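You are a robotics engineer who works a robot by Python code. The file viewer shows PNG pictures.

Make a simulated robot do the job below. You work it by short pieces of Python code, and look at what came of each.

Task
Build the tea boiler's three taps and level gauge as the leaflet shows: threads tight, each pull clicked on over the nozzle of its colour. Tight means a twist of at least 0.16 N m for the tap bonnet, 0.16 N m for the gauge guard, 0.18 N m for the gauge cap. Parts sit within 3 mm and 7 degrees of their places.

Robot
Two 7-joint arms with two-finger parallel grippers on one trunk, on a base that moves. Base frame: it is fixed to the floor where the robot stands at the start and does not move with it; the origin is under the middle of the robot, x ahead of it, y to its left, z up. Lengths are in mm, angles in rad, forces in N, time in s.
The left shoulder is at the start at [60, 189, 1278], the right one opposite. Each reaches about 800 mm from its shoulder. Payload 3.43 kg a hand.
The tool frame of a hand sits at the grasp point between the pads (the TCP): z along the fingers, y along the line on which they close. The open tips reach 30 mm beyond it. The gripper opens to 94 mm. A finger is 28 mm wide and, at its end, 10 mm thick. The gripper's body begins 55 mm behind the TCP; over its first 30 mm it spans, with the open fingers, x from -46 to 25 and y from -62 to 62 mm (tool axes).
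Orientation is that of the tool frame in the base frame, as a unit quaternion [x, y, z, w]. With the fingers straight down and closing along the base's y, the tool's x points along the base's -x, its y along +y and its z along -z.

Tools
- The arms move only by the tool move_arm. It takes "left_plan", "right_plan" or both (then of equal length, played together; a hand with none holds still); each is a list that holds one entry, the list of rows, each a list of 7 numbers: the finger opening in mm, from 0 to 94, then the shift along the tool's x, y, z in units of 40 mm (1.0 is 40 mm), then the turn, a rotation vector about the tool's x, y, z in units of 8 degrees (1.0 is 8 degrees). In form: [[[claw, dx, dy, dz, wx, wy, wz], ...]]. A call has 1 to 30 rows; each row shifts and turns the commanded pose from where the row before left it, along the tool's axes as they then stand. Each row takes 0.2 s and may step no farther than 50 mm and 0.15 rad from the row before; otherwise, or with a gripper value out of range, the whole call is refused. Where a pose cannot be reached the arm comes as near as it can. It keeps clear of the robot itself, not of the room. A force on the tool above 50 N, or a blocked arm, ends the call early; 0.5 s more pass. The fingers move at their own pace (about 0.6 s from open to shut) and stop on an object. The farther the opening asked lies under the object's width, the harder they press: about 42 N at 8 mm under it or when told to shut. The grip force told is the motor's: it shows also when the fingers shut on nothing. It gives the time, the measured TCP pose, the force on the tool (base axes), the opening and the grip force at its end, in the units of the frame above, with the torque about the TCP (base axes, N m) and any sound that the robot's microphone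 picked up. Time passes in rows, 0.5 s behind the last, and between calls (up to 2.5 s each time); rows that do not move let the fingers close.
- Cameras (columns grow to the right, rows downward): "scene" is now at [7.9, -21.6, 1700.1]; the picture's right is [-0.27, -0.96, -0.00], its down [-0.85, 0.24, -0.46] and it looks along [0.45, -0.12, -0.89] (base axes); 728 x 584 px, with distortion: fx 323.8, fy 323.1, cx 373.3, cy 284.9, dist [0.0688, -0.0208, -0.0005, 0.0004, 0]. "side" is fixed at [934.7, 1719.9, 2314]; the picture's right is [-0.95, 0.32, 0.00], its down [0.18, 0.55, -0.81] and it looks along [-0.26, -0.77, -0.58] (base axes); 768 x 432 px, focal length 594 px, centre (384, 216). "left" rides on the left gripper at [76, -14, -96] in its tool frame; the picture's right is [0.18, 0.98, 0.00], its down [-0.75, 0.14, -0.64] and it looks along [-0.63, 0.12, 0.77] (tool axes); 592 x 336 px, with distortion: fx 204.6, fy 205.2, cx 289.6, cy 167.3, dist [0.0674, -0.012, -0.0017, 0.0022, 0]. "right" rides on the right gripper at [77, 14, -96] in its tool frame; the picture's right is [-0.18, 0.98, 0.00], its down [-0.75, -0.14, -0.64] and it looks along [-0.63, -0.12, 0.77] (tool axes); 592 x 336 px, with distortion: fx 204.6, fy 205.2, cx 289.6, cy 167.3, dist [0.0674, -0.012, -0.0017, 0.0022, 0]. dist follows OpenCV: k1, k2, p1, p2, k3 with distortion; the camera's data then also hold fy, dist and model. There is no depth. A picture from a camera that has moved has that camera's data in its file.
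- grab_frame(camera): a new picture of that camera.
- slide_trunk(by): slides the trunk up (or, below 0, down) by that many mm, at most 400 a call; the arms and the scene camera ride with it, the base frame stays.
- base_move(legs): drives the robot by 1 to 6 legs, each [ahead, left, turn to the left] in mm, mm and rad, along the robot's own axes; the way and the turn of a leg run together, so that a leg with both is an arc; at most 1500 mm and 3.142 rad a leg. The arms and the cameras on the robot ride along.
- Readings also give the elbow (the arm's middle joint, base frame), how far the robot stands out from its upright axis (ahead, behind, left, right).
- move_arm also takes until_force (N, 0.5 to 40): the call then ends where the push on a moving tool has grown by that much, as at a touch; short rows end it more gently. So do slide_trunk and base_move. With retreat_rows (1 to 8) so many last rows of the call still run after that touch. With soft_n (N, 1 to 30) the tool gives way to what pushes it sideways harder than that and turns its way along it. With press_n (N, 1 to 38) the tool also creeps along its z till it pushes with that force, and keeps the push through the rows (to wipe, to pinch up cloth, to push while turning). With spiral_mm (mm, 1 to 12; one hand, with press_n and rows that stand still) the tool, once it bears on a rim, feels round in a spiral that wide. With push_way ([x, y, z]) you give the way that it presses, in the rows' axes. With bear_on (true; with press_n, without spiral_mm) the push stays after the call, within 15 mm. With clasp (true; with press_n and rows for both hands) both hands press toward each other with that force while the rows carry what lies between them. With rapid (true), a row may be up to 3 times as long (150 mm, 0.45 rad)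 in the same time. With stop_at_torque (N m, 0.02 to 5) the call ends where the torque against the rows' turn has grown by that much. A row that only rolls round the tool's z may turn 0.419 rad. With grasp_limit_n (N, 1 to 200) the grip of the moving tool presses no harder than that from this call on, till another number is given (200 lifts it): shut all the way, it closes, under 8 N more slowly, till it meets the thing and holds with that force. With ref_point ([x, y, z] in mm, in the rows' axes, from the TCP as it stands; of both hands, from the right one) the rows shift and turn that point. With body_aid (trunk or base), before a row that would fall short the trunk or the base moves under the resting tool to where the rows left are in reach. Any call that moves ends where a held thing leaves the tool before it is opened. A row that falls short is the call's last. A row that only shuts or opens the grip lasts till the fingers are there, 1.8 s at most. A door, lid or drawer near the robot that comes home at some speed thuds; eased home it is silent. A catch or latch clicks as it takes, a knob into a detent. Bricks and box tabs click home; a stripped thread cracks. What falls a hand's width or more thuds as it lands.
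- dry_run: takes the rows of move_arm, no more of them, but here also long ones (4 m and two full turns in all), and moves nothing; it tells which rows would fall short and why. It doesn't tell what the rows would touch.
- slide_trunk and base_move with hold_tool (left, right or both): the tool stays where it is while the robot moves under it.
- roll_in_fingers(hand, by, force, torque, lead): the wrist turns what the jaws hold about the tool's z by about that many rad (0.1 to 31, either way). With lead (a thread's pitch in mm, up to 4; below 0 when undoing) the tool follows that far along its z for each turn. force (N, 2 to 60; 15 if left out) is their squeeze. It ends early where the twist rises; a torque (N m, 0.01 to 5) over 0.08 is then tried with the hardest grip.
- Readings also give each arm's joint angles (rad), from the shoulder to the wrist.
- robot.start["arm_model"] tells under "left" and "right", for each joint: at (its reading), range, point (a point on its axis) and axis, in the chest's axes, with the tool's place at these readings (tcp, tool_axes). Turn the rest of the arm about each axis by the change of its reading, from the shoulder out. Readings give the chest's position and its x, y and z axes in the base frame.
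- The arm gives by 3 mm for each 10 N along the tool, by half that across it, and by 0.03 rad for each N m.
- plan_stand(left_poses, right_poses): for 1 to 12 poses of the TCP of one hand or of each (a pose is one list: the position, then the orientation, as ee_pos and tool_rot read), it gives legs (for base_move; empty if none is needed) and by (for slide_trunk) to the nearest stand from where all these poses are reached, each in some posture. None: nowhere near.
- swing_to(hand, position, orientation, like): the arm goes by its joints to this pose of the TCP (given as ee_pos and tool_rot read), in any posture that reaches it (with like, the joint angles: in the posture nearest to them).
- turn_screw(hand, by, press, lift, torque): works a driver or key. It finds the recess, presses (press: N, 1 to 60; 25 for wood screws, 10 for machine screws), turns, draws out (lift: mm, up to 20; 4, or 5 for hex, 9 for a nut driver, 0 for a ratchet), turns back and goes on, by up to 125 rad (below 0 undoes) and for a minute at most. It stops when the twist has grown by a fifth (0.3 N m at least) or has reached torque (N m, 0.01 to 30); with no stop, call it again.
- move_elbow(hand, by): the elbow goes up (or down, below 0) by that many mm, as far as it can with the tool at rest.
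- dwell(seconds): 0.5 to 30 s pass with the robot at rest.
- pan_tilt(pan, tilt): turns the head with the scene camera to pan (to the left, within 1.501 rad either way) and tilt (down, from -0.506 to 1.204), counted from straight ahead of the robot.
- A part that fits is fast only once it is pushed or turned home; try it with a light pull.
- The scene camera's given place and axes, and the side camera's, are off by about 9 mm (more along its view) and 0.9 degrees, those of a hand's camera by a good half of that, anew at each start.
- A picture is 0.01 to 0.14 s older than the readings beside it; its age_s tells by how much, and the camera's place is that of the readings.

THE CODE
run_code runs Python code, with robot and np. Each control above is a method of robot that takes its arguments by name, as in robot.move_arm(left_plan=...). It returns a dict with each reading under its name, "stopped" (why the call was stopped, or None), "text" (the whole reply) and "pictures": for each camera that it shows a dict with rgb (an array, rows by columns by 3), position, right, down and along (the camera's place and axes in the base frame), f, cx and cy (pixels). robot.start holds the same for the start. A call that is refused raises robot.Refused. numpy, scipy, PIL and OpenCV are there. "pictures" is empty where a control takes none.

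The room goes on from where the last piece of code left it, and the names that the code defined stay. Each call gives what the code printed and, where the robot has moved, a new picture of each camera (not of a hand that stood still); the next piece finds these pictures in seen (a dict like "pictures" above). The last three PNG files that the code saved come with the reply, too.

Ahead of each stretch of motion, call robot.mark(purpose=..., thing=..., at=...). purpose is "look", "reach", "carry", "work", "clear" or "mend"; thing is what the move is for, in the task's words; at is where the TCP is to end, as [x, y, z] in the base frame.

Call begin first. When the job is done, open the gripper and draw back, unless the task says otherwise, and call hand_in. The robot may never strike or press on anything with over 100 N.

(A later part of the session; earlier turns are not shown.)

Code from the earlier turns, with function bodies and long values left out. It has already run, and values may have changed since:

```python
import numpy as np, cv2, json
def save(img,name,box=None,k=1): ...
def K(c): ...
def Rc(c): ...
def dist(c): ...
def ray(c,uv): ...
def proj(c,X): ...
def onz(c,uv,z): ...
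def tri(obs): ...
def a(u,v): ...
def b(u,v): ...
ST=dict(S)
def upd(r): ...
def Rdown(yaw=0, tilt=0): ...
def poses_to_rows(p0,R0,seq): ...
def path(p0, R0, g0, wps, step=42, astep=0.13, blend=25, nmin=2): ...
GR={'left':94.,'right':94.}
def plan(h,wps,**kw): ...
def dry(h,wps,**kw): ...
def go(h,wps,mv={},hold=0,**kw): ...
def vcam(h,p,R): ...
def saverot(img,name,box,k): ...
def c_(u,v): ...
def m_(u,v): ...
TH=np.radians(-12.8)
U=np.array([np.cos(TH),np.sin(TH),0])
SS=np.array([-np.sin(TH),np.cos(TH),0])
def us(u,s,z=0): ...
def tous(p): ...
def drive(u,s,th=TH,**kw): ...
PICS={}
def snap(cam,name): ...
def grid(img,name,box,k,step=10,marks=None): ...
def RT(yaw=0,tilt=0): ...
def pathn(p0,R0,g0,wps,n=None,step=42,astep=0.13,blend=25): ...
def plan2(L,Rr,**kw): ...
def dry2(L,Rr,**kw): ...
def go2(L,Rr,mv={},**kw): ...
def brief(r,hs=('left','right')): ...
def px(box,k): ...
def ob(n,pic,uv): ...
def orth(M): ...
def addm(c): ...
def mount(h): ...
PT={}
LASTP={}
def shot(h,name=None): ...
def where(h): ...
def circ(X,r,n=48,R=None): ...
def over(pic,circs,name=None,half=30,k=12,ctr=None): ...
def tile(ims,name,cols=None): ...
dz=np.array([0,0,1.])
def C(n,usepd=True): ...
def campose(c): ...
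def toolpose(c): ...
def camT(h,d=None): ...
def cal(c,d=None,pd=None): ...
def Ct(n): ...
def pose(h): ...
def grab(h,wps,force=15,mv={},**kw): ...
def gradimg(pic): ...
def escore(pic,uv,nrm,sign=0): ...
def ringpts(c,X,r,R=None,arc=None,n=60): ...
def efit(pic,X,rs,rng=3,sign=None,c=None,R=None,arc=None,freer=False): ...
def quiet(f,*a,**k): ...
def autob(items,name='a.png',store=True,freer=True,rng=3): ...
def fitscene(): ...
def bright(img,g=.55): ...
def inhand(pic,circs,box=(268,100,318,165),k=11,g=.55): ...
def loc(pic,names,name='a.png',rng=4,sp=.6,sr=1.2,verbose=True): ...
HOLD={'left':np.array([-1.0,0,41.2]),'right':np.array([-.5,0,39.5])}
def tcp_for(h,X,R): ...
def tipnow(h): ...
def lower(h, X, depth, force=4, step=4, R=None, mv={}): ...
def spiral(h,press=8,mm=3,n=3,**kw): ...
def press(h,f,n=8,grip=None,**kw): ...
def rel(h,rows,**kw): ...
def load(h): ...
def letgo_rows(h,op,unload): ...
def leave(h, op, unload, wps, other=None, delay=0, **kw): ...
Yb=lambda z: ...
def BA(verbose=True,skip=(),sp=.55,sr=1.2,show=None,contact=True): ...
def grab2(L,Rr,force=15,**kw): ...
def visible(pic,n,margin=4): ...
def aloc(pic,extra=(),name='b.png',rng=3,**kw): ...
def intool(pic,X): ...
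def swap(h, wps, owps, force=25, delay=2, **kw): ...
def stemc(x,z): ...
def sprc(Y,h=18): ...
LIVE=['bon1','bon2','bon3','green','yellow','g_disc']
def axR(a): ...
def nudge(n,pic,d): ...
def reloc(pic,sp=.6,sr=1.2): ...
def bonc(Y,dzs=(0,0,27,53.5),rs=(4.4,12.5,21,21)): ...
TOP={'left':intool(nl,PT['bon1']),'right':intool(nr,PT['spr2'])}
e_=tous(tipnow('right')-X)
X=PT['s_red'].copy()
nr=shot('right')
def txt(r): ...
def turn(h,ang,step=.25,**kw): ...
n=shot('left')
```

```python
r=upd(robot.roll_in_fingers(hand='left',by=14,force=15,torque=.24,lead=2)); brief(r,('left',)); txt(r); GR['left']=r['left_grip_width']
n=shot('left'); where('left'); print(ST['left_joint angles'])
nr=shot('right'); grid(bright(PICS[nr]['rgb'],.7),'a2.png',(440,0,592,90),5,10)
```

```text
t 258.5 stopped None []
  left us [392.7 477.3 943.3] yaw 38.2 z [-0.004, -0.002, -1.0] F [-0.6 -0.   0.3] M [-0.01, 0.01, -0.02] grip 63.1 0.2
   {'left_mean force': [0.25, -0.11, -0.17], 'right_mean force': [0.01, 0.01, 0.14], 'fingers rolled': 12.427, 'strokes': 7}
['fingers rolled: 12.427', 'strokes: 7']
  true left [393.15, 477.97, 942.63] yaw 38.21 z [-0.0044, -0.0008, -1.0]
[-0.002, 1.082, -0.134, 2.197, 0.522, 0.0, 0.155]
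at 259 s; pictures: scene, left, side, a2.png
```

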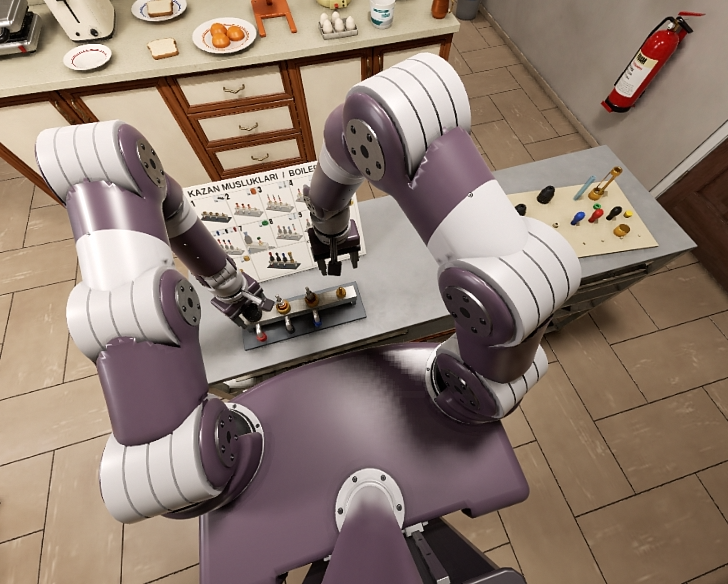

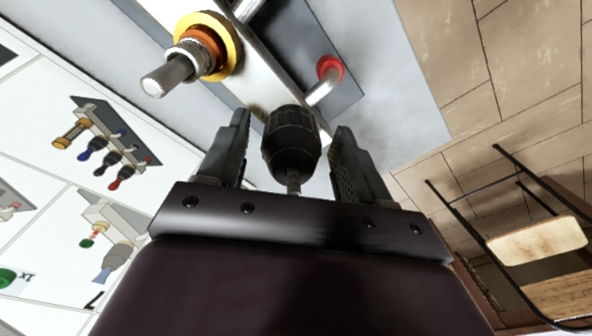

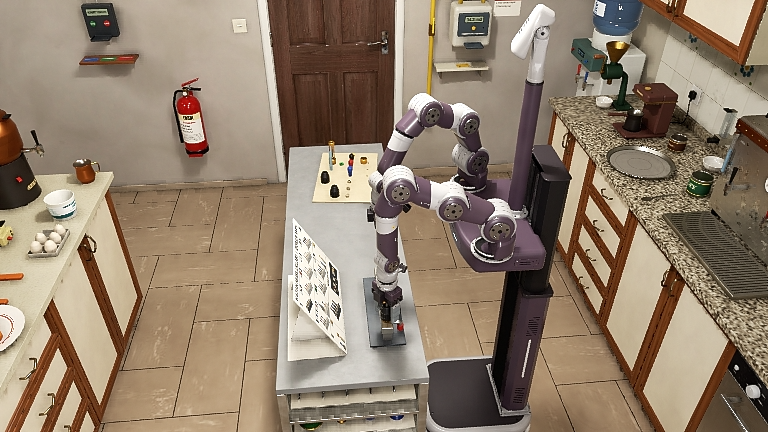

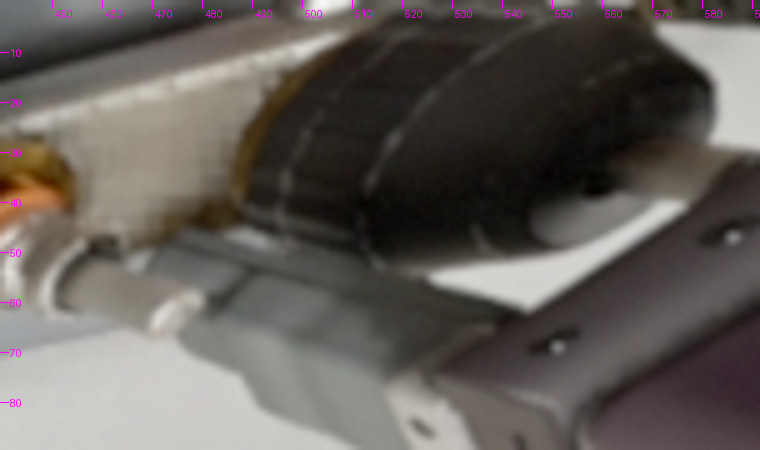

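```python
def bontop(pic,z0,x0=0,y0=0):
    c=Ct(pic); return grid(bright(c['rgb'],.5),None,(255,95,330,200),5,10,[proj(c,circ([x0,y0,z0],12.5)),proj(c,circ([x0,y0,z0+53.5],20.7))])
ims=[bontop('L57',-13.8),bontop('L58',-13.8),bontop('L59',-13.8)]
r=upd(robot.roll_in_fingers(hand='left',by=12,force=15,torque=.24,lead=2)); brief(r,('left',)); txt(r); GR['left']=r['left_grip_width']
n=shot('left'); where('left'); print(ST['left_joint angles'])
tile(ims+[bontop(n,-13.8)],'a.png')
```

```text
t 275.5 stopped the twist at the wrist rose to the torque asked for []
  left us [394.5 478.7 942.6] yaw -128.8 z [-0.002, -0.001, -1.0] F [0.1 0.  0.2] M [-0.02, -0.0, -0.02] grip 63.2 0.2
   {'left_mean force': [0.26, -0.23, -0.34], 'right_mean force': [0.01, 0.1, -0.19], 'fingers rolled': 3.718, 'strokes': 3}
['fingers rolled: 3.718', 'strokes: 3', 'stopped: the twist at the wrist rose to the torque asked for']
  true left [395.08, 479.03, 942.66] yaw -128.84 z [-0.0011, -0.0003, -1.0]
[-0.002, 1.098, -0.159, 2.204, -1.019, 0.002, -1.22]
at 276 s; pictures: scene, left, side, a.png
```

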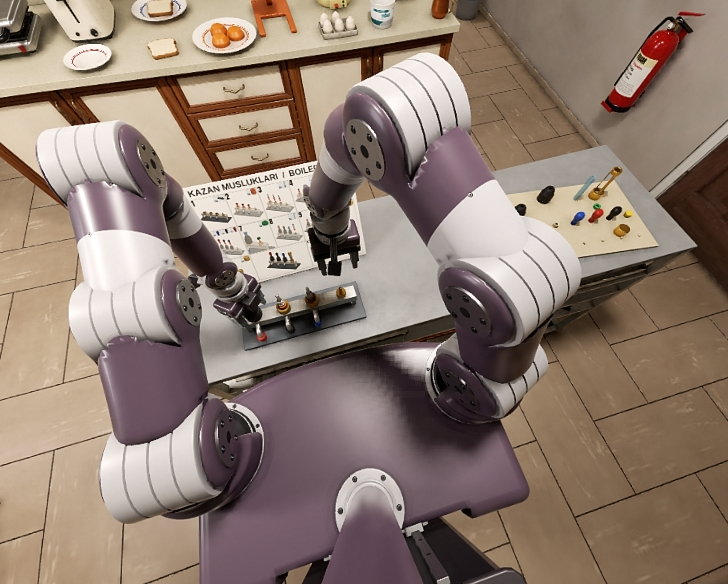

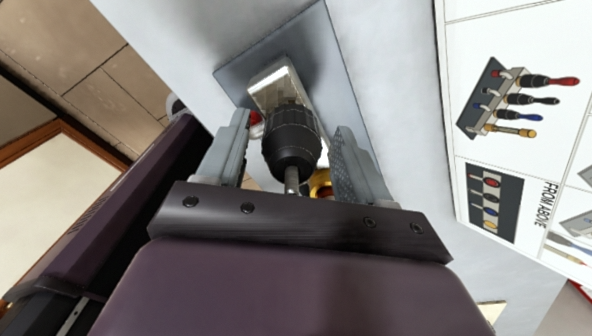

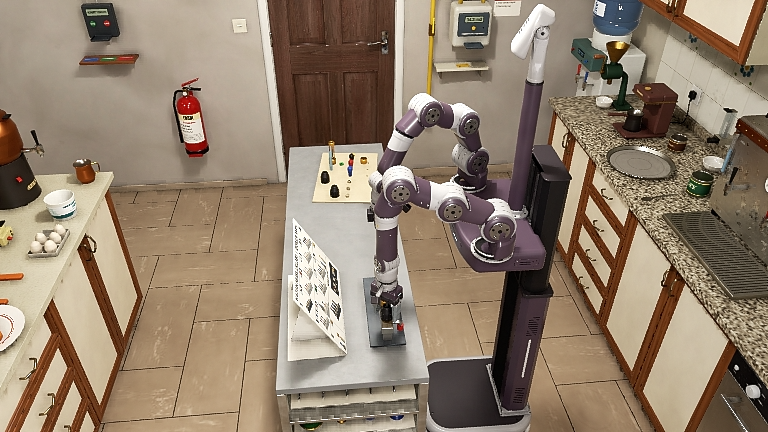

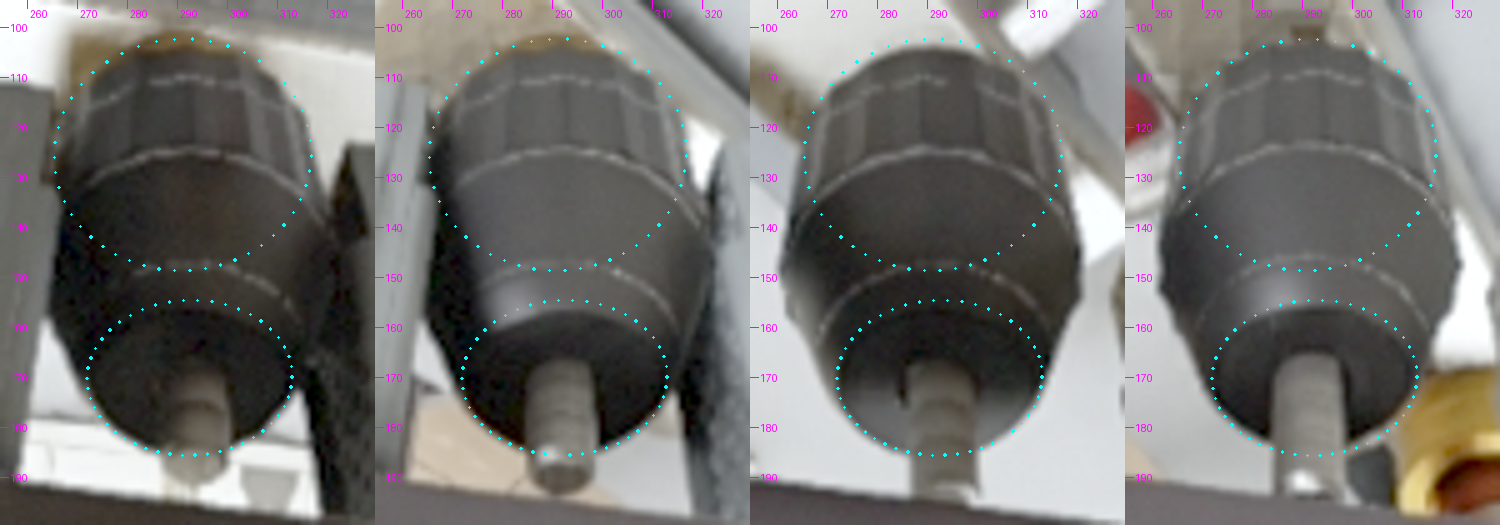

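```python
p,R=pose('left'); p=tous(p)
L=[(us(p[0],p[1],1020),RT(-110),62),(us(390,520,1055),RT(-60),62),(us(400,590,1060),RT(),62)]
robot.mark(purpose='clear',thing='bonnet on the red tap',at=L[-1][0].round().tolist())
r=go('left',L,blend=15); nl=shot('left'); nr=shot('right'); print(nl,nr,ST['left_joint angles'])
PT['b_red']=PT['s_red'].copy(); PT['b_red'][2]=956; 
tile([over(k,[(PT['b_red'],12.5),(PT['t_red'],3.75),(PT['b_red']-53.5*dz,20.7)],half=45,k=5) for k in(nl,nr)]+[over(nr,[(PT['g_disc'],13)],half=22,k=10)],'a.png')
robot.mark(purpose='reach',thing='second bonnet',at=PT['bon3'].round().tolist())
r=drive(18,-385)
t3=PT['bon3'].copy(); t3[2]=867
dry('right',[(t3+90*dz,RT(),62),(t3,RT(),62)])
t2=PT['bon2'].copy(); t2[2]=867
d=dry('left',[(t2+90*dz,RT(),62),(t2,RT(),62)])
```

```text
t 280.1 stopped None []
  left us [ 400.6  590.6 1059.6] yaw 0.2 z [-0.005, 0.006, -1.0] F [ 1.6 -0.  -0.5] M [-0.01, 0.03, 0.03] grip 62.1 0.0
   {"left joints allow a turn about the tool's z of": [2.618, -3.316]}
L61 R54 [0.323, 0.775, -0.211, 2.246, -0.014, 0.332, -0.3]
t 283.7 stopped None []
  left us [ 406.3  -83.4 1059.2] yaw 0.5 z [-0.004, 0.004, -1.0] F [ 0.2 -0.4  0.5] M [-0.01, 0.01, 0.01] grip 62.1 0.1
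  right us [ 404.3 -430.3 1075.9] yaw 0.6 z [-0.002, 0.002, -1.0] F [-0.2  0.4  0. ] M [0.02, -0.01, 0.01] grip 60.4 0.0
base [  16.1 -379.6    0. ] -12.662367272391194
9 every row is in reach
12 every row is in reach
at 284 s; pictures: scene, right, left, side, a.png
```

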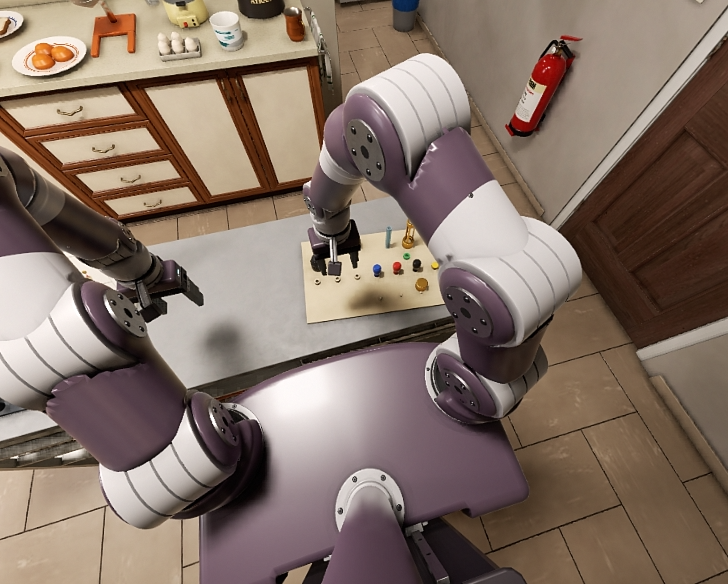

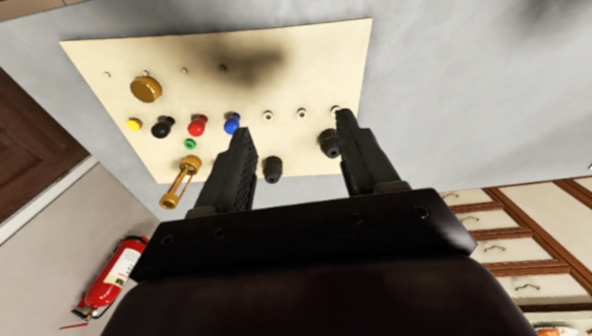

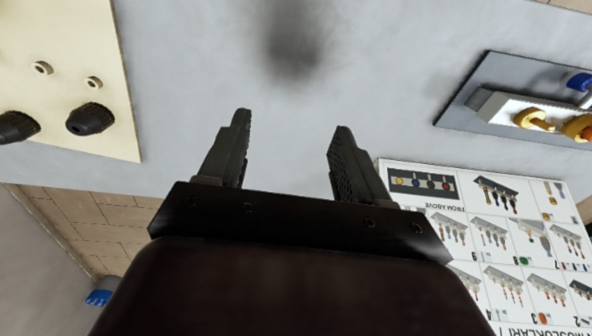

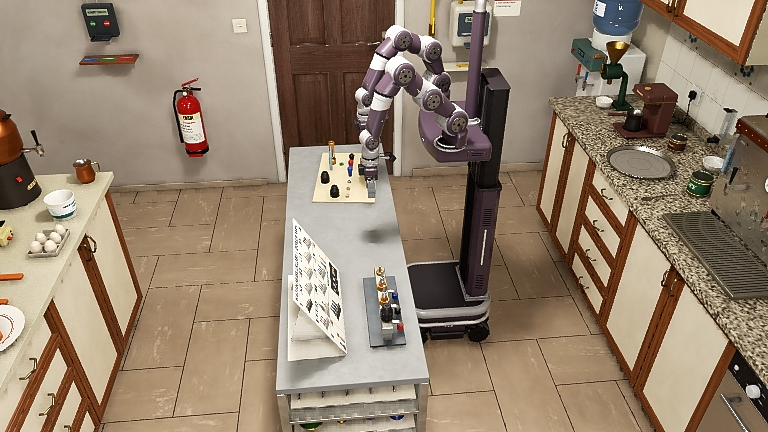

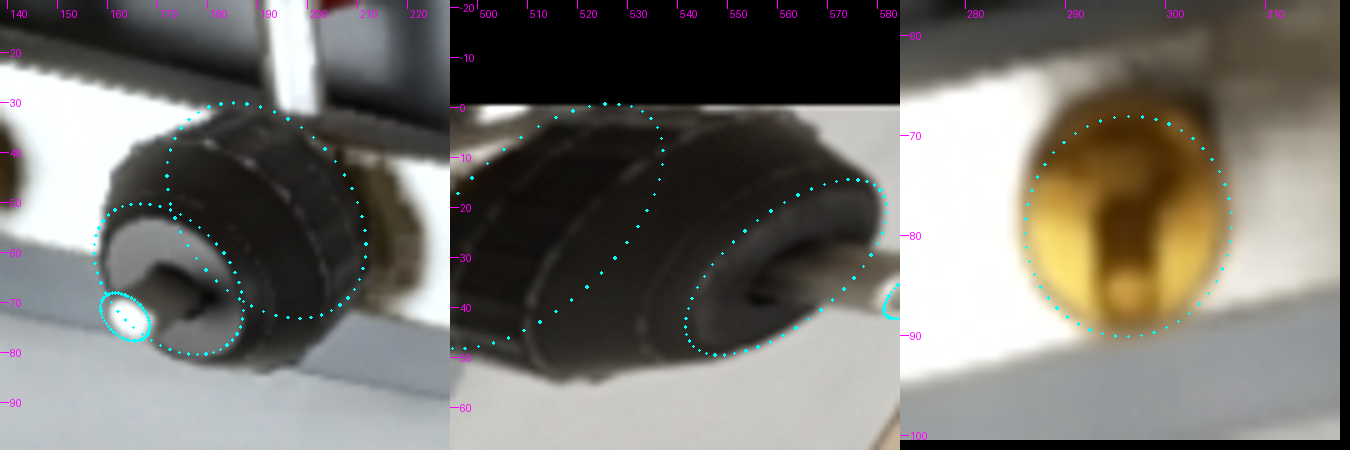

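```python
r=grab('right',[(t3+95*dz,RT(),62),(t3,RT(),62)],force=16,step=32,blend=25); nr=shot('right'); print(nr)
LIVE.remove('bon3'); aloc(nr,name=None); TOP['right']=intool(nr,PT['bon3'])
if 39<ST['right_grip_width']<44:
    pr=tous(pose('right')[0])
    Rr=[(us(pr[0],pr[1],965),RT(),0),(us(480,-540,1045),RT(),0),(us(390,-640,1065),RT(),0)]
    L=[(us(500,-300,1010),RT(),62),(t2+85*dz,RT(),62),(t2,RT(),62)]
    robot.mark(purpose='reach',thing='third bonnet',at=t2.round().tolist())
    r=swap('right',Rr,L,force=16,step=32,blend=20,delay=1); nl=shot('left'); nr=shot('right'); print(nl,nr)
    LIVE.remove('bon2'); aloc(nl,name=None); TOP['left']=intool(nl,PT['bon2']); print(TOP)
    pl=tous(pose('left')[0])
    robot.mark(purpose='carry',thing='bonnets',at=us(390,-270,1065).round().tolist())
    r=go('left',[(us(pl[0],pl[1],965),RT(),0),(us(390,-270,1065),RT(),0)],blend=25); nl=shot('left')
    tile([bontop(nl,TOP['left'][2],TOP['left'][0]),bontop(nr,TOP['right'][2],TOP['right'][0])],'a.png')
```

```text
t 287.9 stopped None []
  right us [ 593.6 -500.5  866.7] yaw -0.1 z [-0.004, -0.0, -1.0] F [-0.  -1.2  0. ] M [-0.02, -0.03, 0.03] grip 41.7 15.0
   {'left_mean force': [-0.06, 0.22, 0.04], 'right_mean force': [0.02, 0.0, -0.01], "right joints allow a turn about the tool's z of": [2.793, -3.142]}
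R55
no features
17 every row is in reach
t 293.8 stopped None []
  left us [ 550.3 -378.7  865.2] yaw -0.1 z [0.002, 0.004, -1.0] F [-0.6  0.5 -1.4] M [-0.04, -0.02, 0.02] grip 42.2 14.0
  right us [ 390.  -639.  1064.8] yaw -0.1 z [0.0, 0.0, -1.0] F [ 0.5 -0.3 -0.6] M [0.01, -0.02, 0.01] grip 41.7 15.2
   {'left_mean force': [0.04, 0.06, -0.04], 'right_mean force': [0.06, -0.03, -0.38], "left joints allow a turn about the tool's z of": [3.316, -2.618], "right joints allow a turn about the tool's z of": [3.142, -2.793]}
L62 R56
no features
{'left': array([  0.4,   0.9, -14.8]), 'right': array([  0.6,  -1.9, -14.9])}
t 296.0 stopped None []
  left us [ 389.7 -268.7 1066.9] yaw 0.1 z [-0.006, -0.005, -1.0] F [ 0.8 -0.1 -0.1] M [0.01, 0.04, -0.04] grip 42.2 14.4
   {"left joints allow a turn about the tool's z of": [3.142, -2.793]}
at 296 s; pictures: scene, right, left, side, a.png
```

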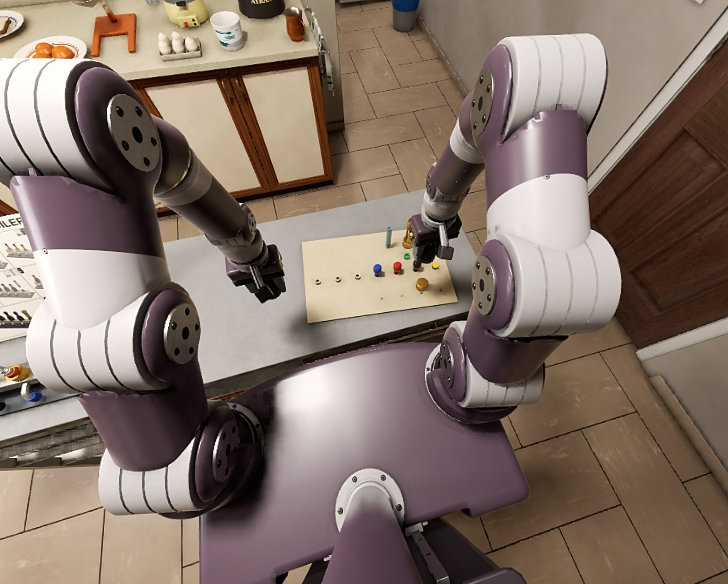

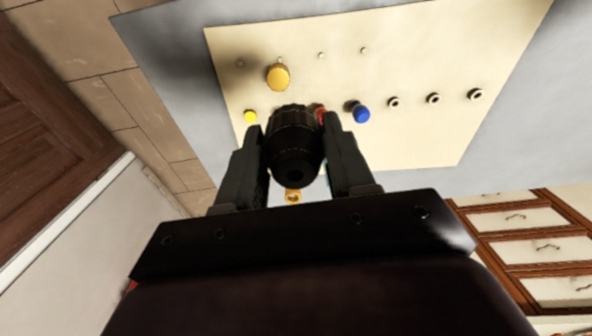

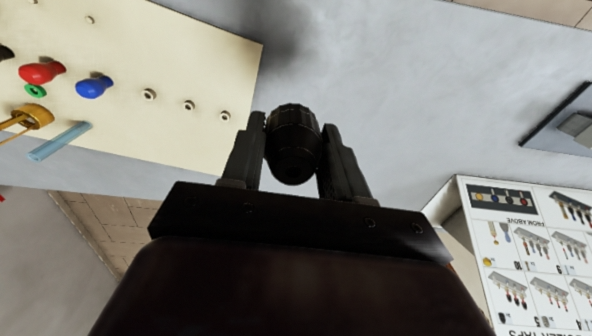

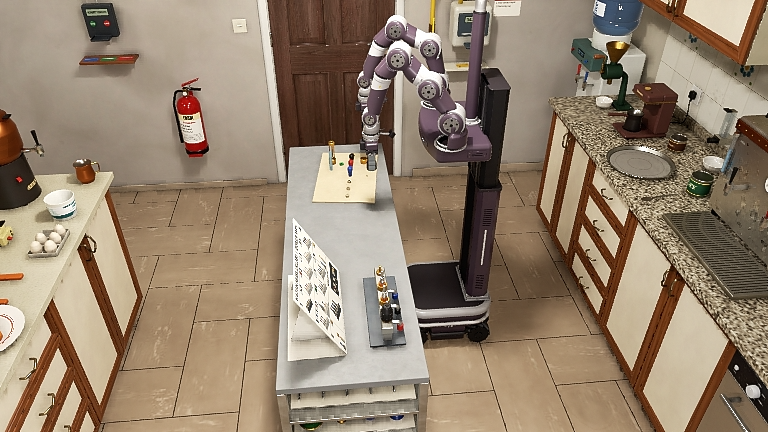

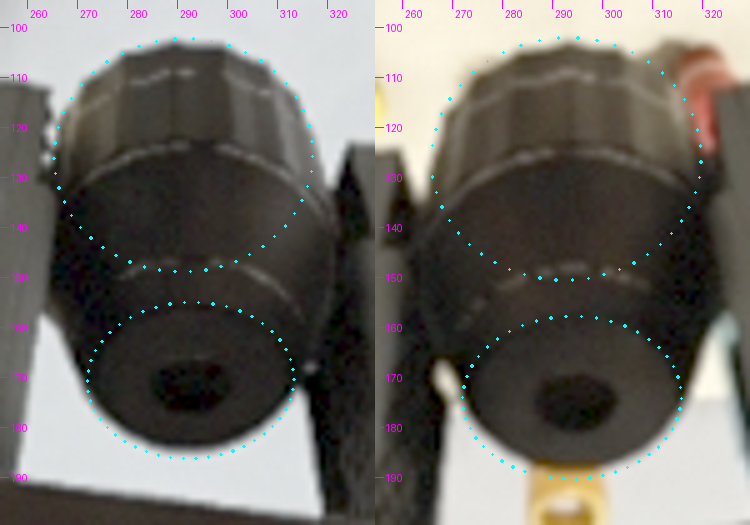

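```python
HOLD['left']=np.array([.6,0,38.7]); HOLD['right']=np.array([.9,0,38.6])
X=PT['s_black'].copy(); X[:2]=(PT['s_black'][:2]+PT['t_black'][:2])/2
robot.mark(purpose='carry',thing='bonnet to the black tap',at=tcp_for('left',X-7*dz,RT()).round().tolist())
r=drive(5,290)
r=go('left',[(tcp_for('left',X+72*dz,RT()),RT(),0)],step=25); nl=shot('left'); nr=shot('right'); print(nl,nr)
loc(nl,['g_disc'],name='b.png',rng=2); print('tip - target',tous(tipnow('left')-X))
tile([over(nl,[(PT[k],3.75)],half=12,k=14) for k in('t_red','t_blue')]+[over(nl,[(PT['s_black'],16.9),(PT['s_black']-16*dz,16.9)],half=24,k=7)],'a.png')
```

```text
t 299.5 stopped None []
  left us [ 383.5  401.2 1066.4] yaw -0.4 z [-0.003, -0.008, -1.0] F [0.6 0.2 0.3] M [0.0, -0.01, 0.0] grip 42.2 14.6
  right us [ 380.    29.4 1065.9] yaw -0.5 z [-0.002, -0.004, -1.0] F [-0.5 -0.2 -0.1] M [-0.04, 0.0, -0.02] grip 41.7 14.8
base [ 14.  285.3   0. ] -13.57909974460051
t 300.7 stopped None []
  left us [ 395.7  399.5 1026.1] yaw -0.1 z [0.002, 0.002, -1.0] F [-1.  -0.4  0. ] M [0.0, 0.0, -0.03] grip 42.2 14.3
   {"left joints allow a turn about the tool's z of": [3.316, -2.793]}
L64 R57
L64 g_disc shift [-0.21, 0.88] r [12.66]
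loc L64 pd [-0.5  0.1 -0.3] [ 0.2  0.2 -0.3] res [0.06, -0.13] tcp [395.2, 399.54, 1025.36] z [0.0023, 0.0032, -1.0]
tip - target [-0.4 -4.1 71.8]
at 301 s; pictures: scene, right, left, side, b.png, a.png
```

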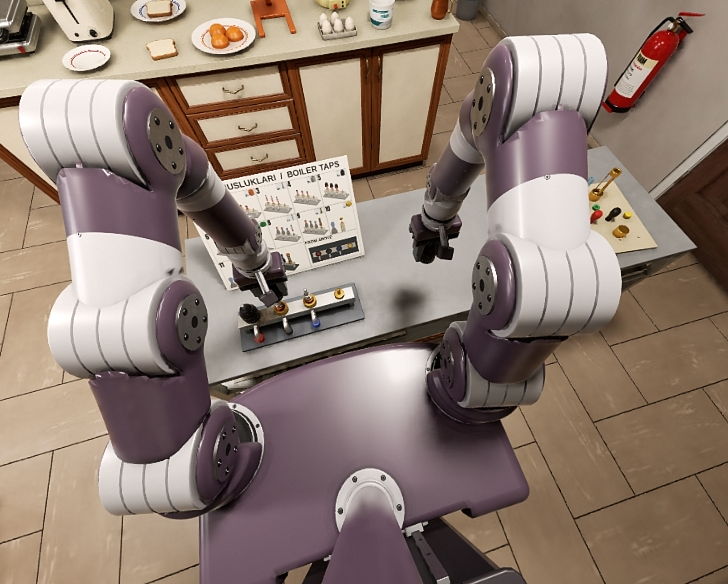

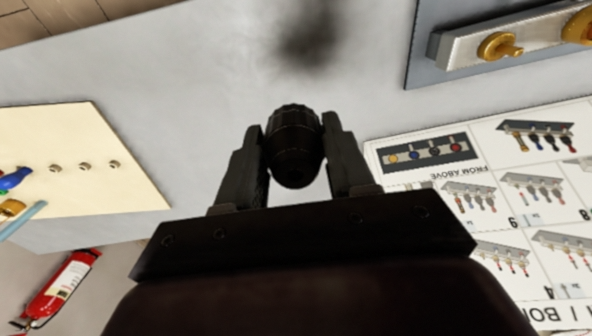

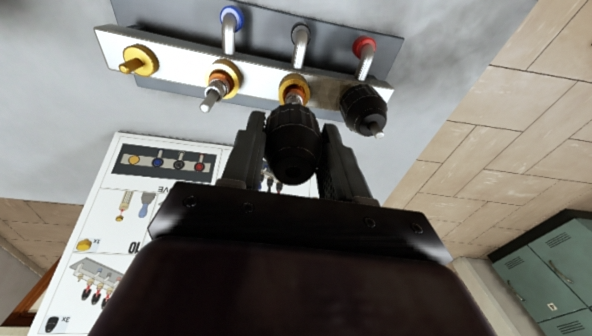

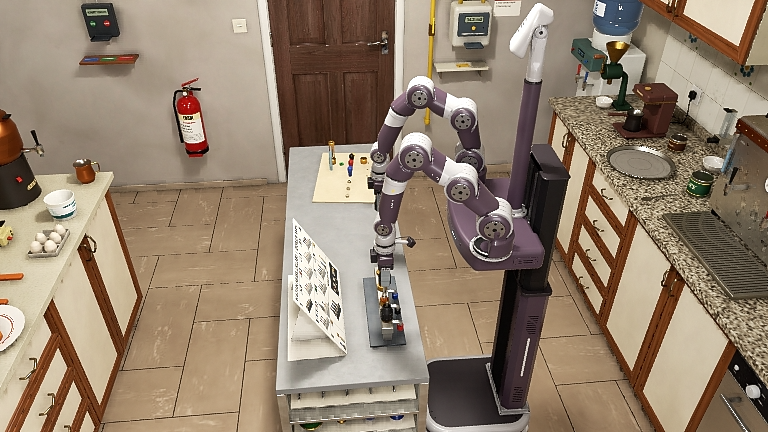

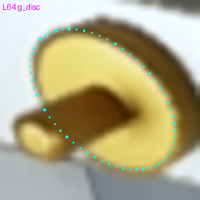

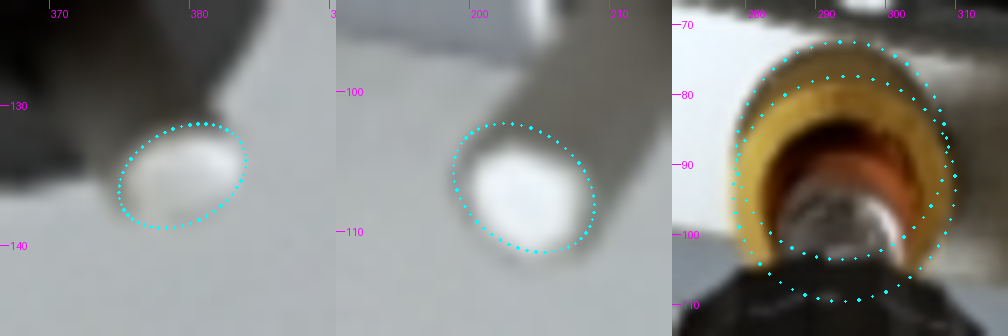

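```python
nudge('t_blue','L64',(.1,.7)); nudge('t_red','L64',(-.1,.1)); nudge('s_black','L64',(-.4,.3)); reloc('L64',sp=1.); print(tous(tipnow('left')-X))
r=lower('left',X,10,force=4,step=5)
n=LASTP['left']
tile([over(n,[(PT[k],3.75)],half=12,k=14) for k in('t_blue','t_red')]+[bontop(n,-14.8,.6)],'a.png')
```

```text
[-0.7 -4.1 71.7]
t 304.9 stopped stopped in row 18 (left hand): the force on the tool changed by as much as was asked; the commanded pose now lies on the row's line, as far along as the tool got []
  left us [394.  403.9 951.7] yaw -0.1 z [0.002, 0.002, -1.0] F [ 0.4 -0.6 -0.4] M [-0.02, 0.02, 0.0] grip 42.2 14.5
   {"left joints allow a turn about the tool's z of": [3.316, -2.967], 'stopped in row 18 (left hand)': "the force on the tool changed by as much as was asked; the commanded pose now lies on the row's line, as far along as the tool got"}
L65 tip - target [-0.   0.4 -1.6]
at 305 s; pictures: scene, left, side, a.png
```

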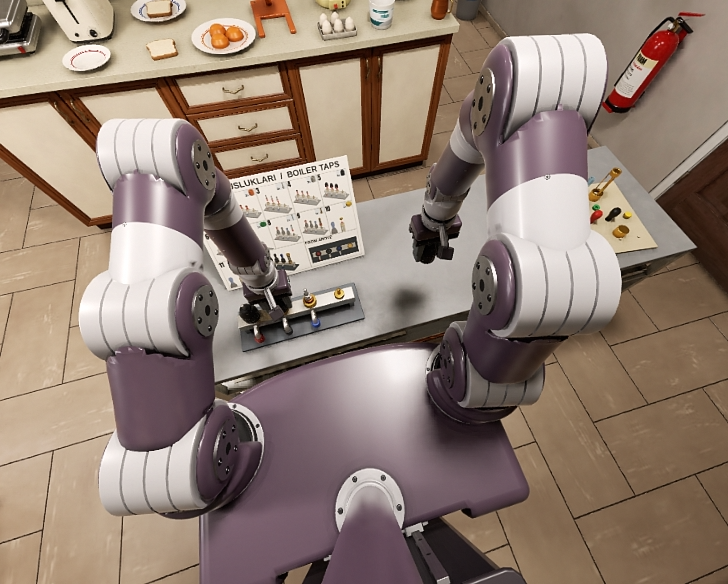

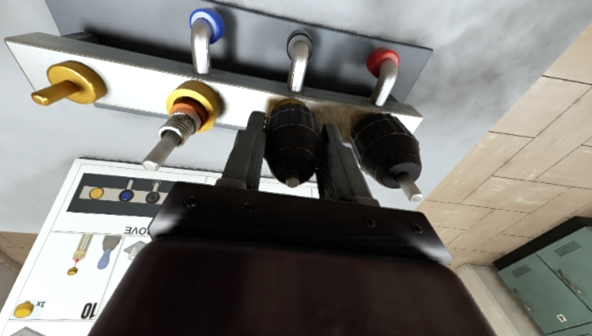

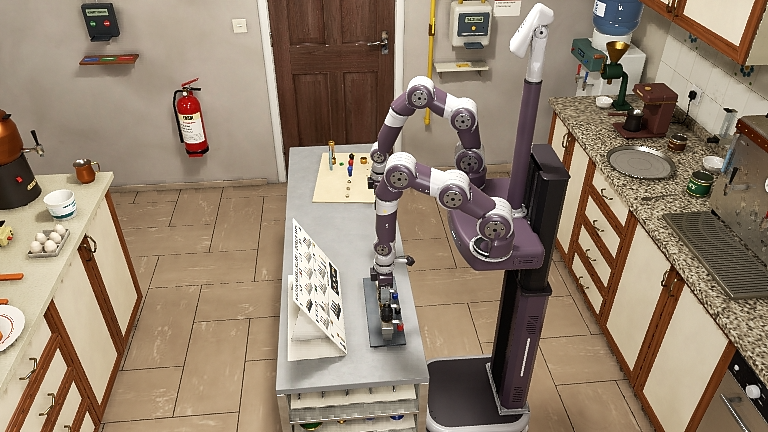

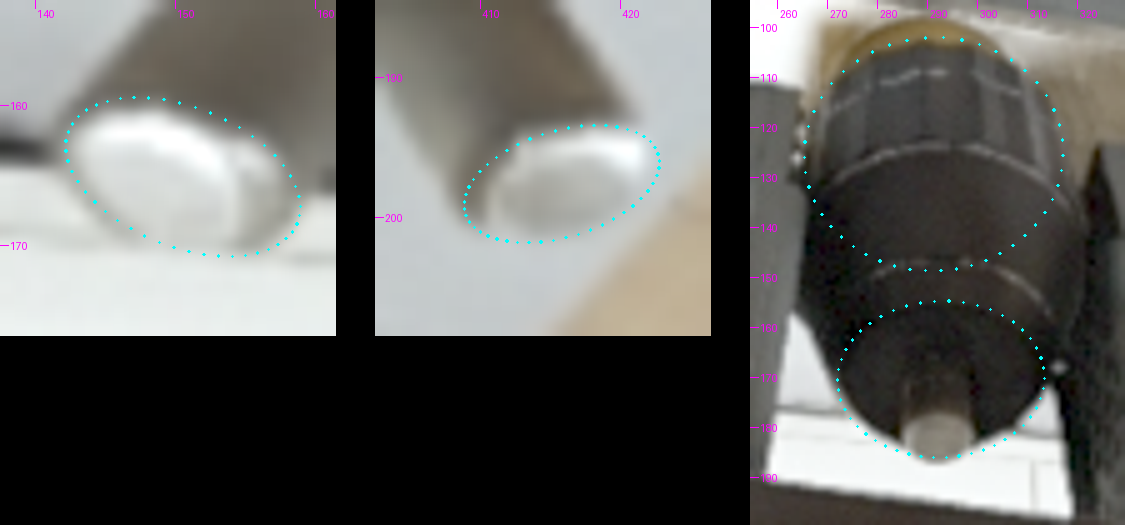

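```python
robot.mark(purpose='work',thing='bonnet on the black tap',at=tcp_for('left',X-13*dz,RT()).round().tolist())
r=spiral('left',8,2); n=shot('left'); loc(n,['g_disc'],name=None,rng=2); print(n,tous(tipnow('left')-X))
tile([bontop(n,-14.8,.6)],'a.png')
```

```text
t 313.5 stopped stopped in row 3 (left hand): it sank and bears again, or is held from two sides; the commanded pose is now the measured one []
  left us [395.5 404.8 947.8] yaw 0.1 z [0.004, -0.002, -1.0] F [ 1.1 -4.1 -1. ] M [-0.14, -0.03, -0.01] grip 42.2 15.1
   {'left_mean force': [-0.58, -1.34, 7.11], 'right_mean force': [0.06, -0.05, -0.49], "left joints allow a turn about the tool's z of": [3.316, -3.142], 'the left tool went since the first touch': [-0.2, 0.2, 0.4], 'stopped in row 3 (left hand)': 'it sank and bears again, or is held from two sides; the commanded pose is now the measured one'}
['the left tool went since the first touch: [-0.2, 0.2, 0.4]', 'stopped in row 3 (left hand): it sank and bears again, or is held from two sides; the commanded pose is now the measured one']
loc L66 pd [-0.1 -0.3  0.2] [-0.1  0.  -0.1] res [-0.04, -0.0] tcp [395.8, 404.05, 948.13] z [0.0036, -0.0015, -1.0]
L66 [ 0.3  0.2 -5.5]
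at 313 s; pictures: scene, left, side, a.png
```

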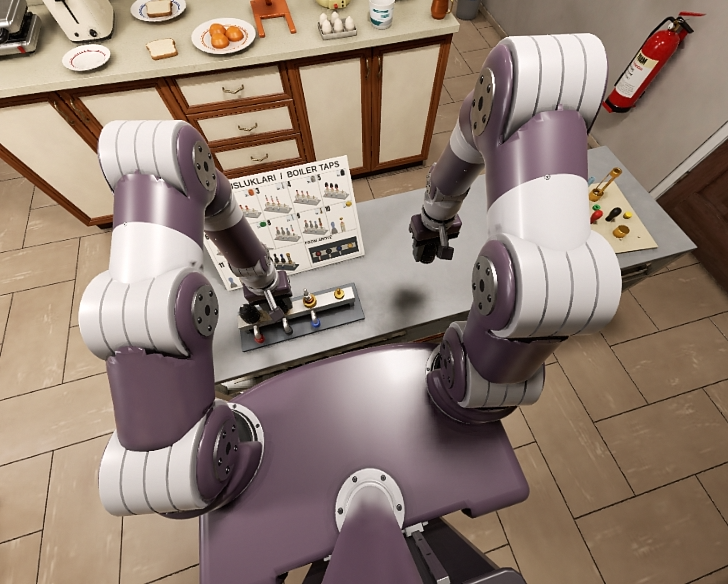

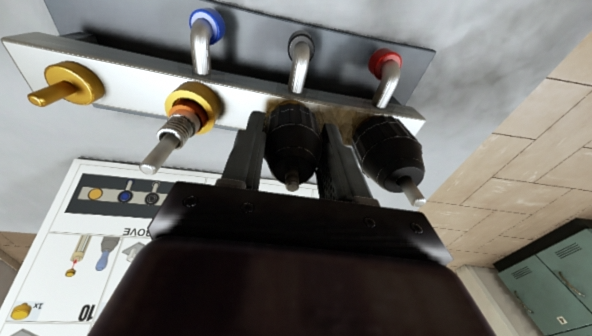

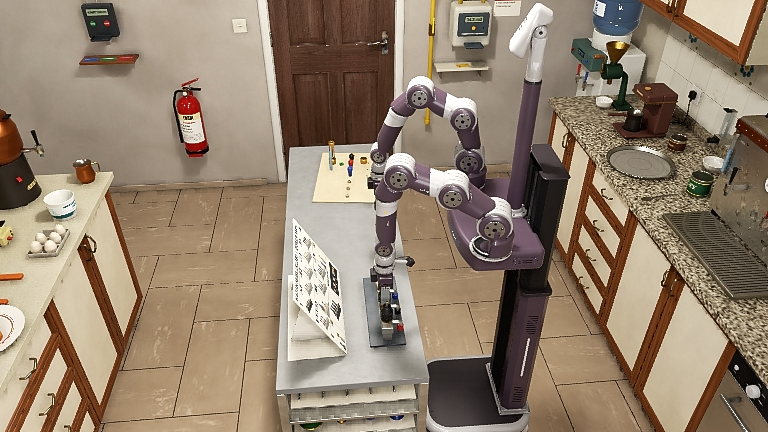

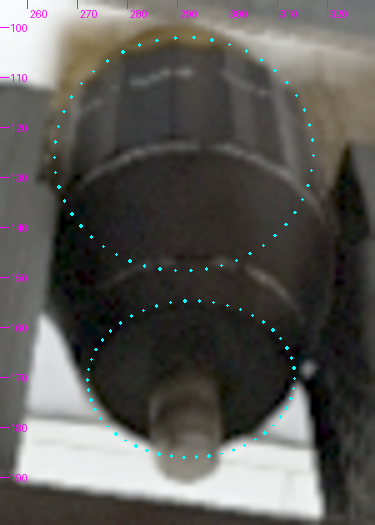

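```python
def stroke(h,ang,ref=None,pr=4,tq=.13,grip=14,step=.33):
    kw=dict(press_n=pr,stop_at_torque=tq,grasp_limit_n=grip)
    if ref is not None:
        try: return turn(h,ang,step=step,ref_point=list(map(float,ref)),**kw)
        except robot.Refused as ex: print('refused',ex)
    return turn(h,ang,step=step,**kw)
def regrip(h,ang,op,grip=14,shift=None,lift=0):
    # open, roll back, shut again
    n=int(np.ceil(abs(ang)/.41)); sh=np.zeros(3) if shift is None else np.array(shift,float)
    sh=sh+np.array([0,0,-lift])
    rows=[[op,0,0,0,0,0,0]]
    if np.abs(sh).max()>.05: rows.append([op]+[float(x) for x in sh/40]+[0,0,0])
    rows+=[[op,0,0,0,0,0,-ang/n/np.radians(8)]]*n+[[op,0,0,0,0,0,0],[0,0,0,0,0,0,0]]
    r=upd(robot.move_arm(**{h+'_plan':[rows]},grasp_limit_n=grip)); GR[h]=0.; brief(r,(h,)); return r
r=rel('left',[[0,0,-.5/40,0,0,0,0]]) if False else None
r=stroke('left',2.8,ref=[.6,-.3,0]); n=shot('left'); where('left'); print(ST['left_joint angles'])
```

```text
t 315.8 stopped None []
  left us [396.1 404.  947.6] yaw -160.1 z [0.01, -0.007, -1.0] F [ 4.2 -2.4  1. ] M [-0.06, 0.05, 0.01] grip 42.3 15.0
   {"left joints allow a turn about the tool's z of": [0.698, -6.109]}
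  true left [395.47, 404.49, 947.75] yaw -160.16 z [0.0116, -0.0079, -0.9999]
[-0.206, 1.107, -0.206, 2.227, -1.061, -0.007, -1.522]
at 316 s; pictures: scene, left, side
```

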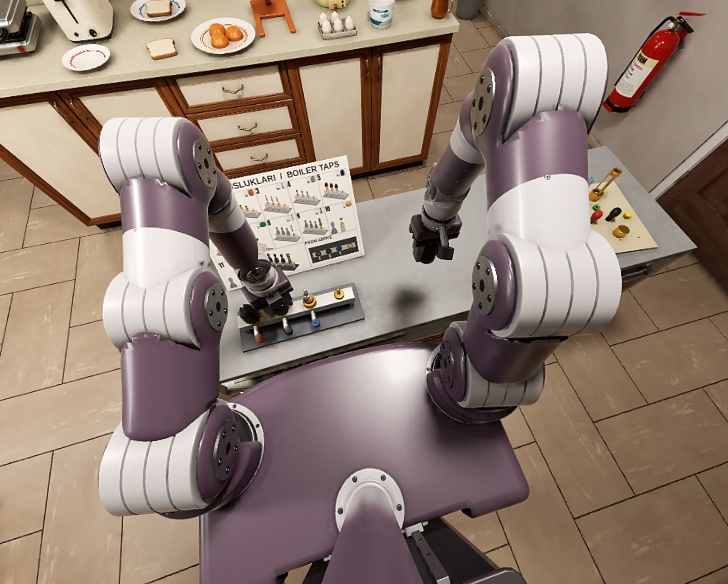

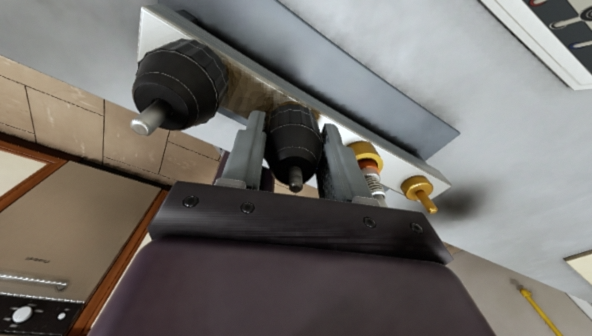

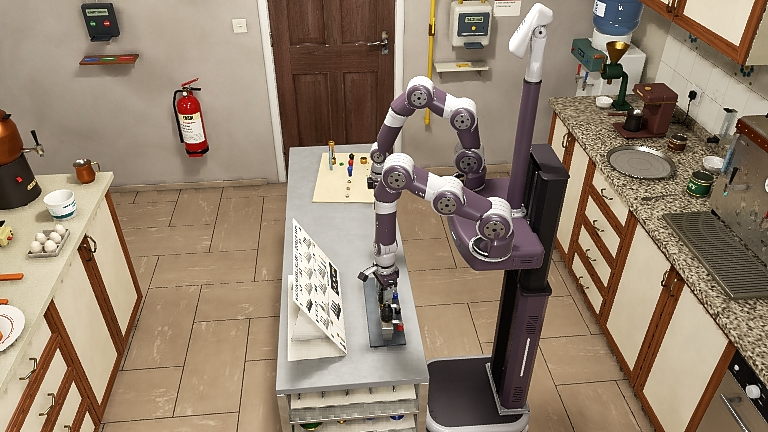

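```python
def toolvec(h,v): return pose(h)[1].inv().apply(v)
r=regrip('left',5.2,51,shift=toolvec('left',.5*U-.5*SS))
r=stroke('left',5.2); where('left')
if r['stopped'] is None:
    r=regrip('left',5.2,51)
    r=stroke('left',5.2); n=shot('left'); where('left'); print(ST['left_joint angles'])
    tile([bontop(n,-14.8,0)],'a.png')
```

```text
t 320.9 stopped None []
  left us [395.8 404.2 947.6] yaw 137.9 z [0.016, -0.002, -1.0] F [2.4 0.4 1.6] M [-0.03, -0.06, 0.01] grip 41.7 12.1
   {'left_mean force': [0.74, 0.19, 0.63], 'right_mean force': [0.04, 0.0, -0.46], "left joints allow a turn about the tool's z of": [6.283, -0.349]}
t 324.8 stopped None []
  left us [393.5 403.7 944.4] yaw -160.5 z [0.012, -0.013, -1.0] F [ 0.9 -2.9  2.5] M [-0.04, 0.0, -0.02] grip 41.2 12.7
   {"left joints allow a turn about the tool's z of": [0.349, -6.283]}
  true left [394.39, 404.34, 944.12] yaw -160.58 z [0.0127, -0.0119, -0.9998]
t 329.6 stopped None []
  left us [395.5 404.6 943. ] yaw 137.6 z [0.01, -0.009, -1.0] F [3.7 0.  3.2] M [0.01, -0.01, 0.0] grip 41.5 12.2
   {'left_mean force': [0.79, 0.08, 0.67], 'right_mean force': [0.1, 0.03, -0.53], "left joints allow a turn about the tool's z of": [6.283, -0.349]}
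t 333.2 stopped None []
  left us [394.3 404.2 941.6] yaw -160.4 z [0.012, -0.007, -1.0] F [2.8 0.6 1.6] M [-0.15, -0.1, 0.04] grip 41.5 13.0
   {"left joints allow a turn about the tool's z of": [0.349, -6.283]}
  true left [394.66, 404.25, 941.34] yaw -160.45 z [0.0112, -0.0075, -0.9999]
[-0.208, 1.033, -0.026, 2.124, -1.124, -0.007, -1.463]
at 333 s; pictures: scene, left, side, a.png
```

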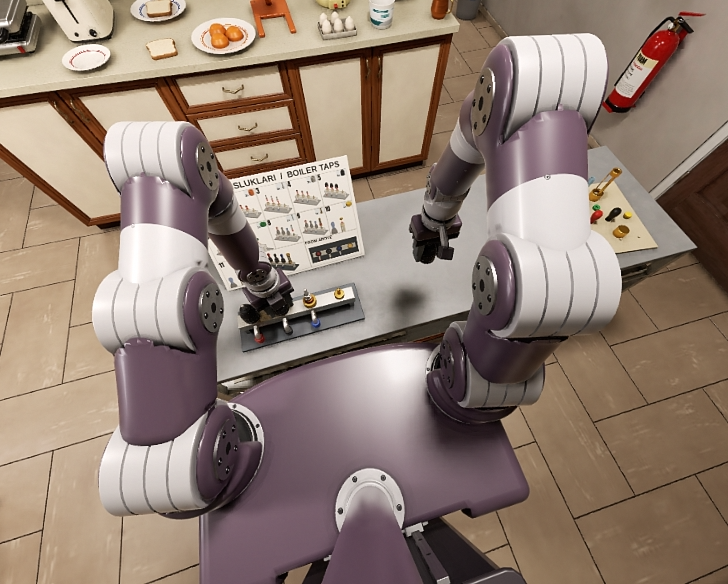

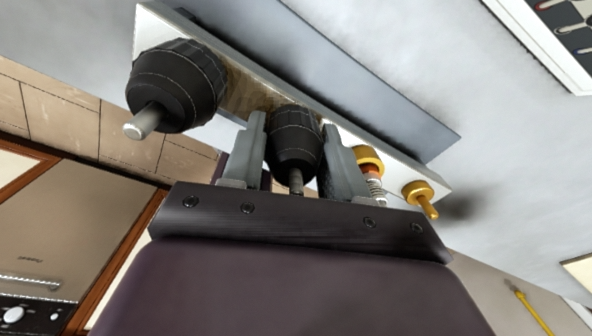

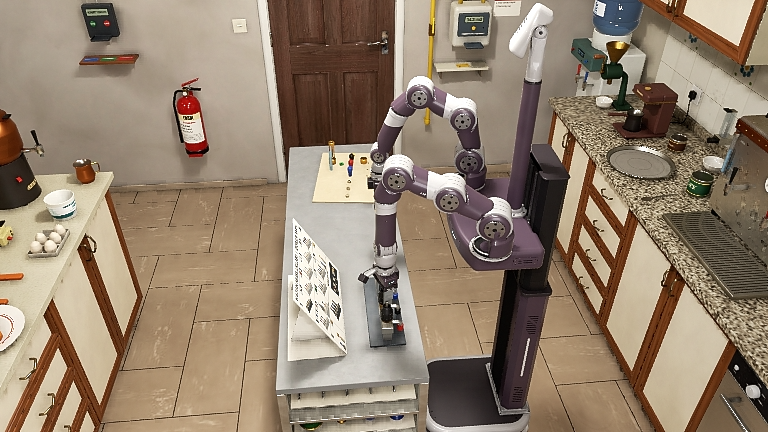

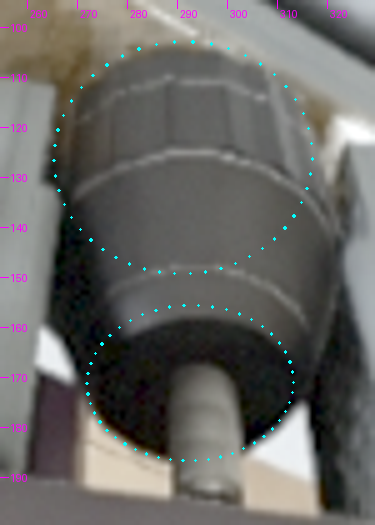

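```python
def rollback(h,ang,op,X=None,lift=0):
    p,R=pose(h); x=R.apply([-1,0,0]); yaw=np.degrees(np.arctan2(x[1],x[0])-TH)
    q=p.copy(); q[2]+=lift
    if X is not None: q[:2]=X[:2]
    n=int(np.ceil(abs(ang)/.41))
    rows=[[op,0,0,0,0,0,0]]+poses_to_rows(p,R,[(q,RT(yaw),op)])+[[op,0,0,0,0,0,-ang/n/np.radians(8)]]*n
    r=upd(robot.move_arm(**{h+'_plan':[rows]})); GR[h]=op; brief(r,(h,)); return r
def tighten(h,tq,lead=2,by=10,force=15):
    r=upd(robot.roll_in_fingers(hand=h,by=by,force=force,torque=tq,lead=lead)); brief(r,(h,)); GR[h]=r[h+'_grip_width']; return r
r=rollback('left',4.2,51,X=X+.4*U,lift=1.2)
r=tighten('left',.24); n=shot('left'); where('left'); print(ST['left_joint angles'])
tile([bontop(n,-14.8,0)],'a.png')
```

```text
t 337.1 stopped None []
  left us [395.4 402.5 941.6] yaw 81.0 z [0.007, -0.004, -1.0] F [-0.6  0.1  0.2] M [-0.01, -0.0, 0.03] grip 50.8 0.0
   {"left joints allow a turn about the tool's z of": [4.887, -1.92]}
t 366.1 stopped the twist at the wrist rose to the torque asked for []
  left us [396.2 403.5 942.6] yaw -16.2 z [-0.016, 0.0, -1.0] F [-1.   0.4 -0.2] M [0.04, -0.0, -0.03] grip 63.4 0.2
   {'left_mean force': [-0.13, 0.24, -0.1], 'right_mean force': [0.03, -0.18, -0.6], 'fingers rolled': 5.48, 'strokes': 4}
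  true left [395.98, 403.62, 942.18] yaw -16.20 z [-0.0151, 0.0003, -0.9999]
[-0.209, 1.049, -0.052, 2.114, 0.059, 0.044, -0.124]
at 366 s; pictures: scene, left, side, a.png
```

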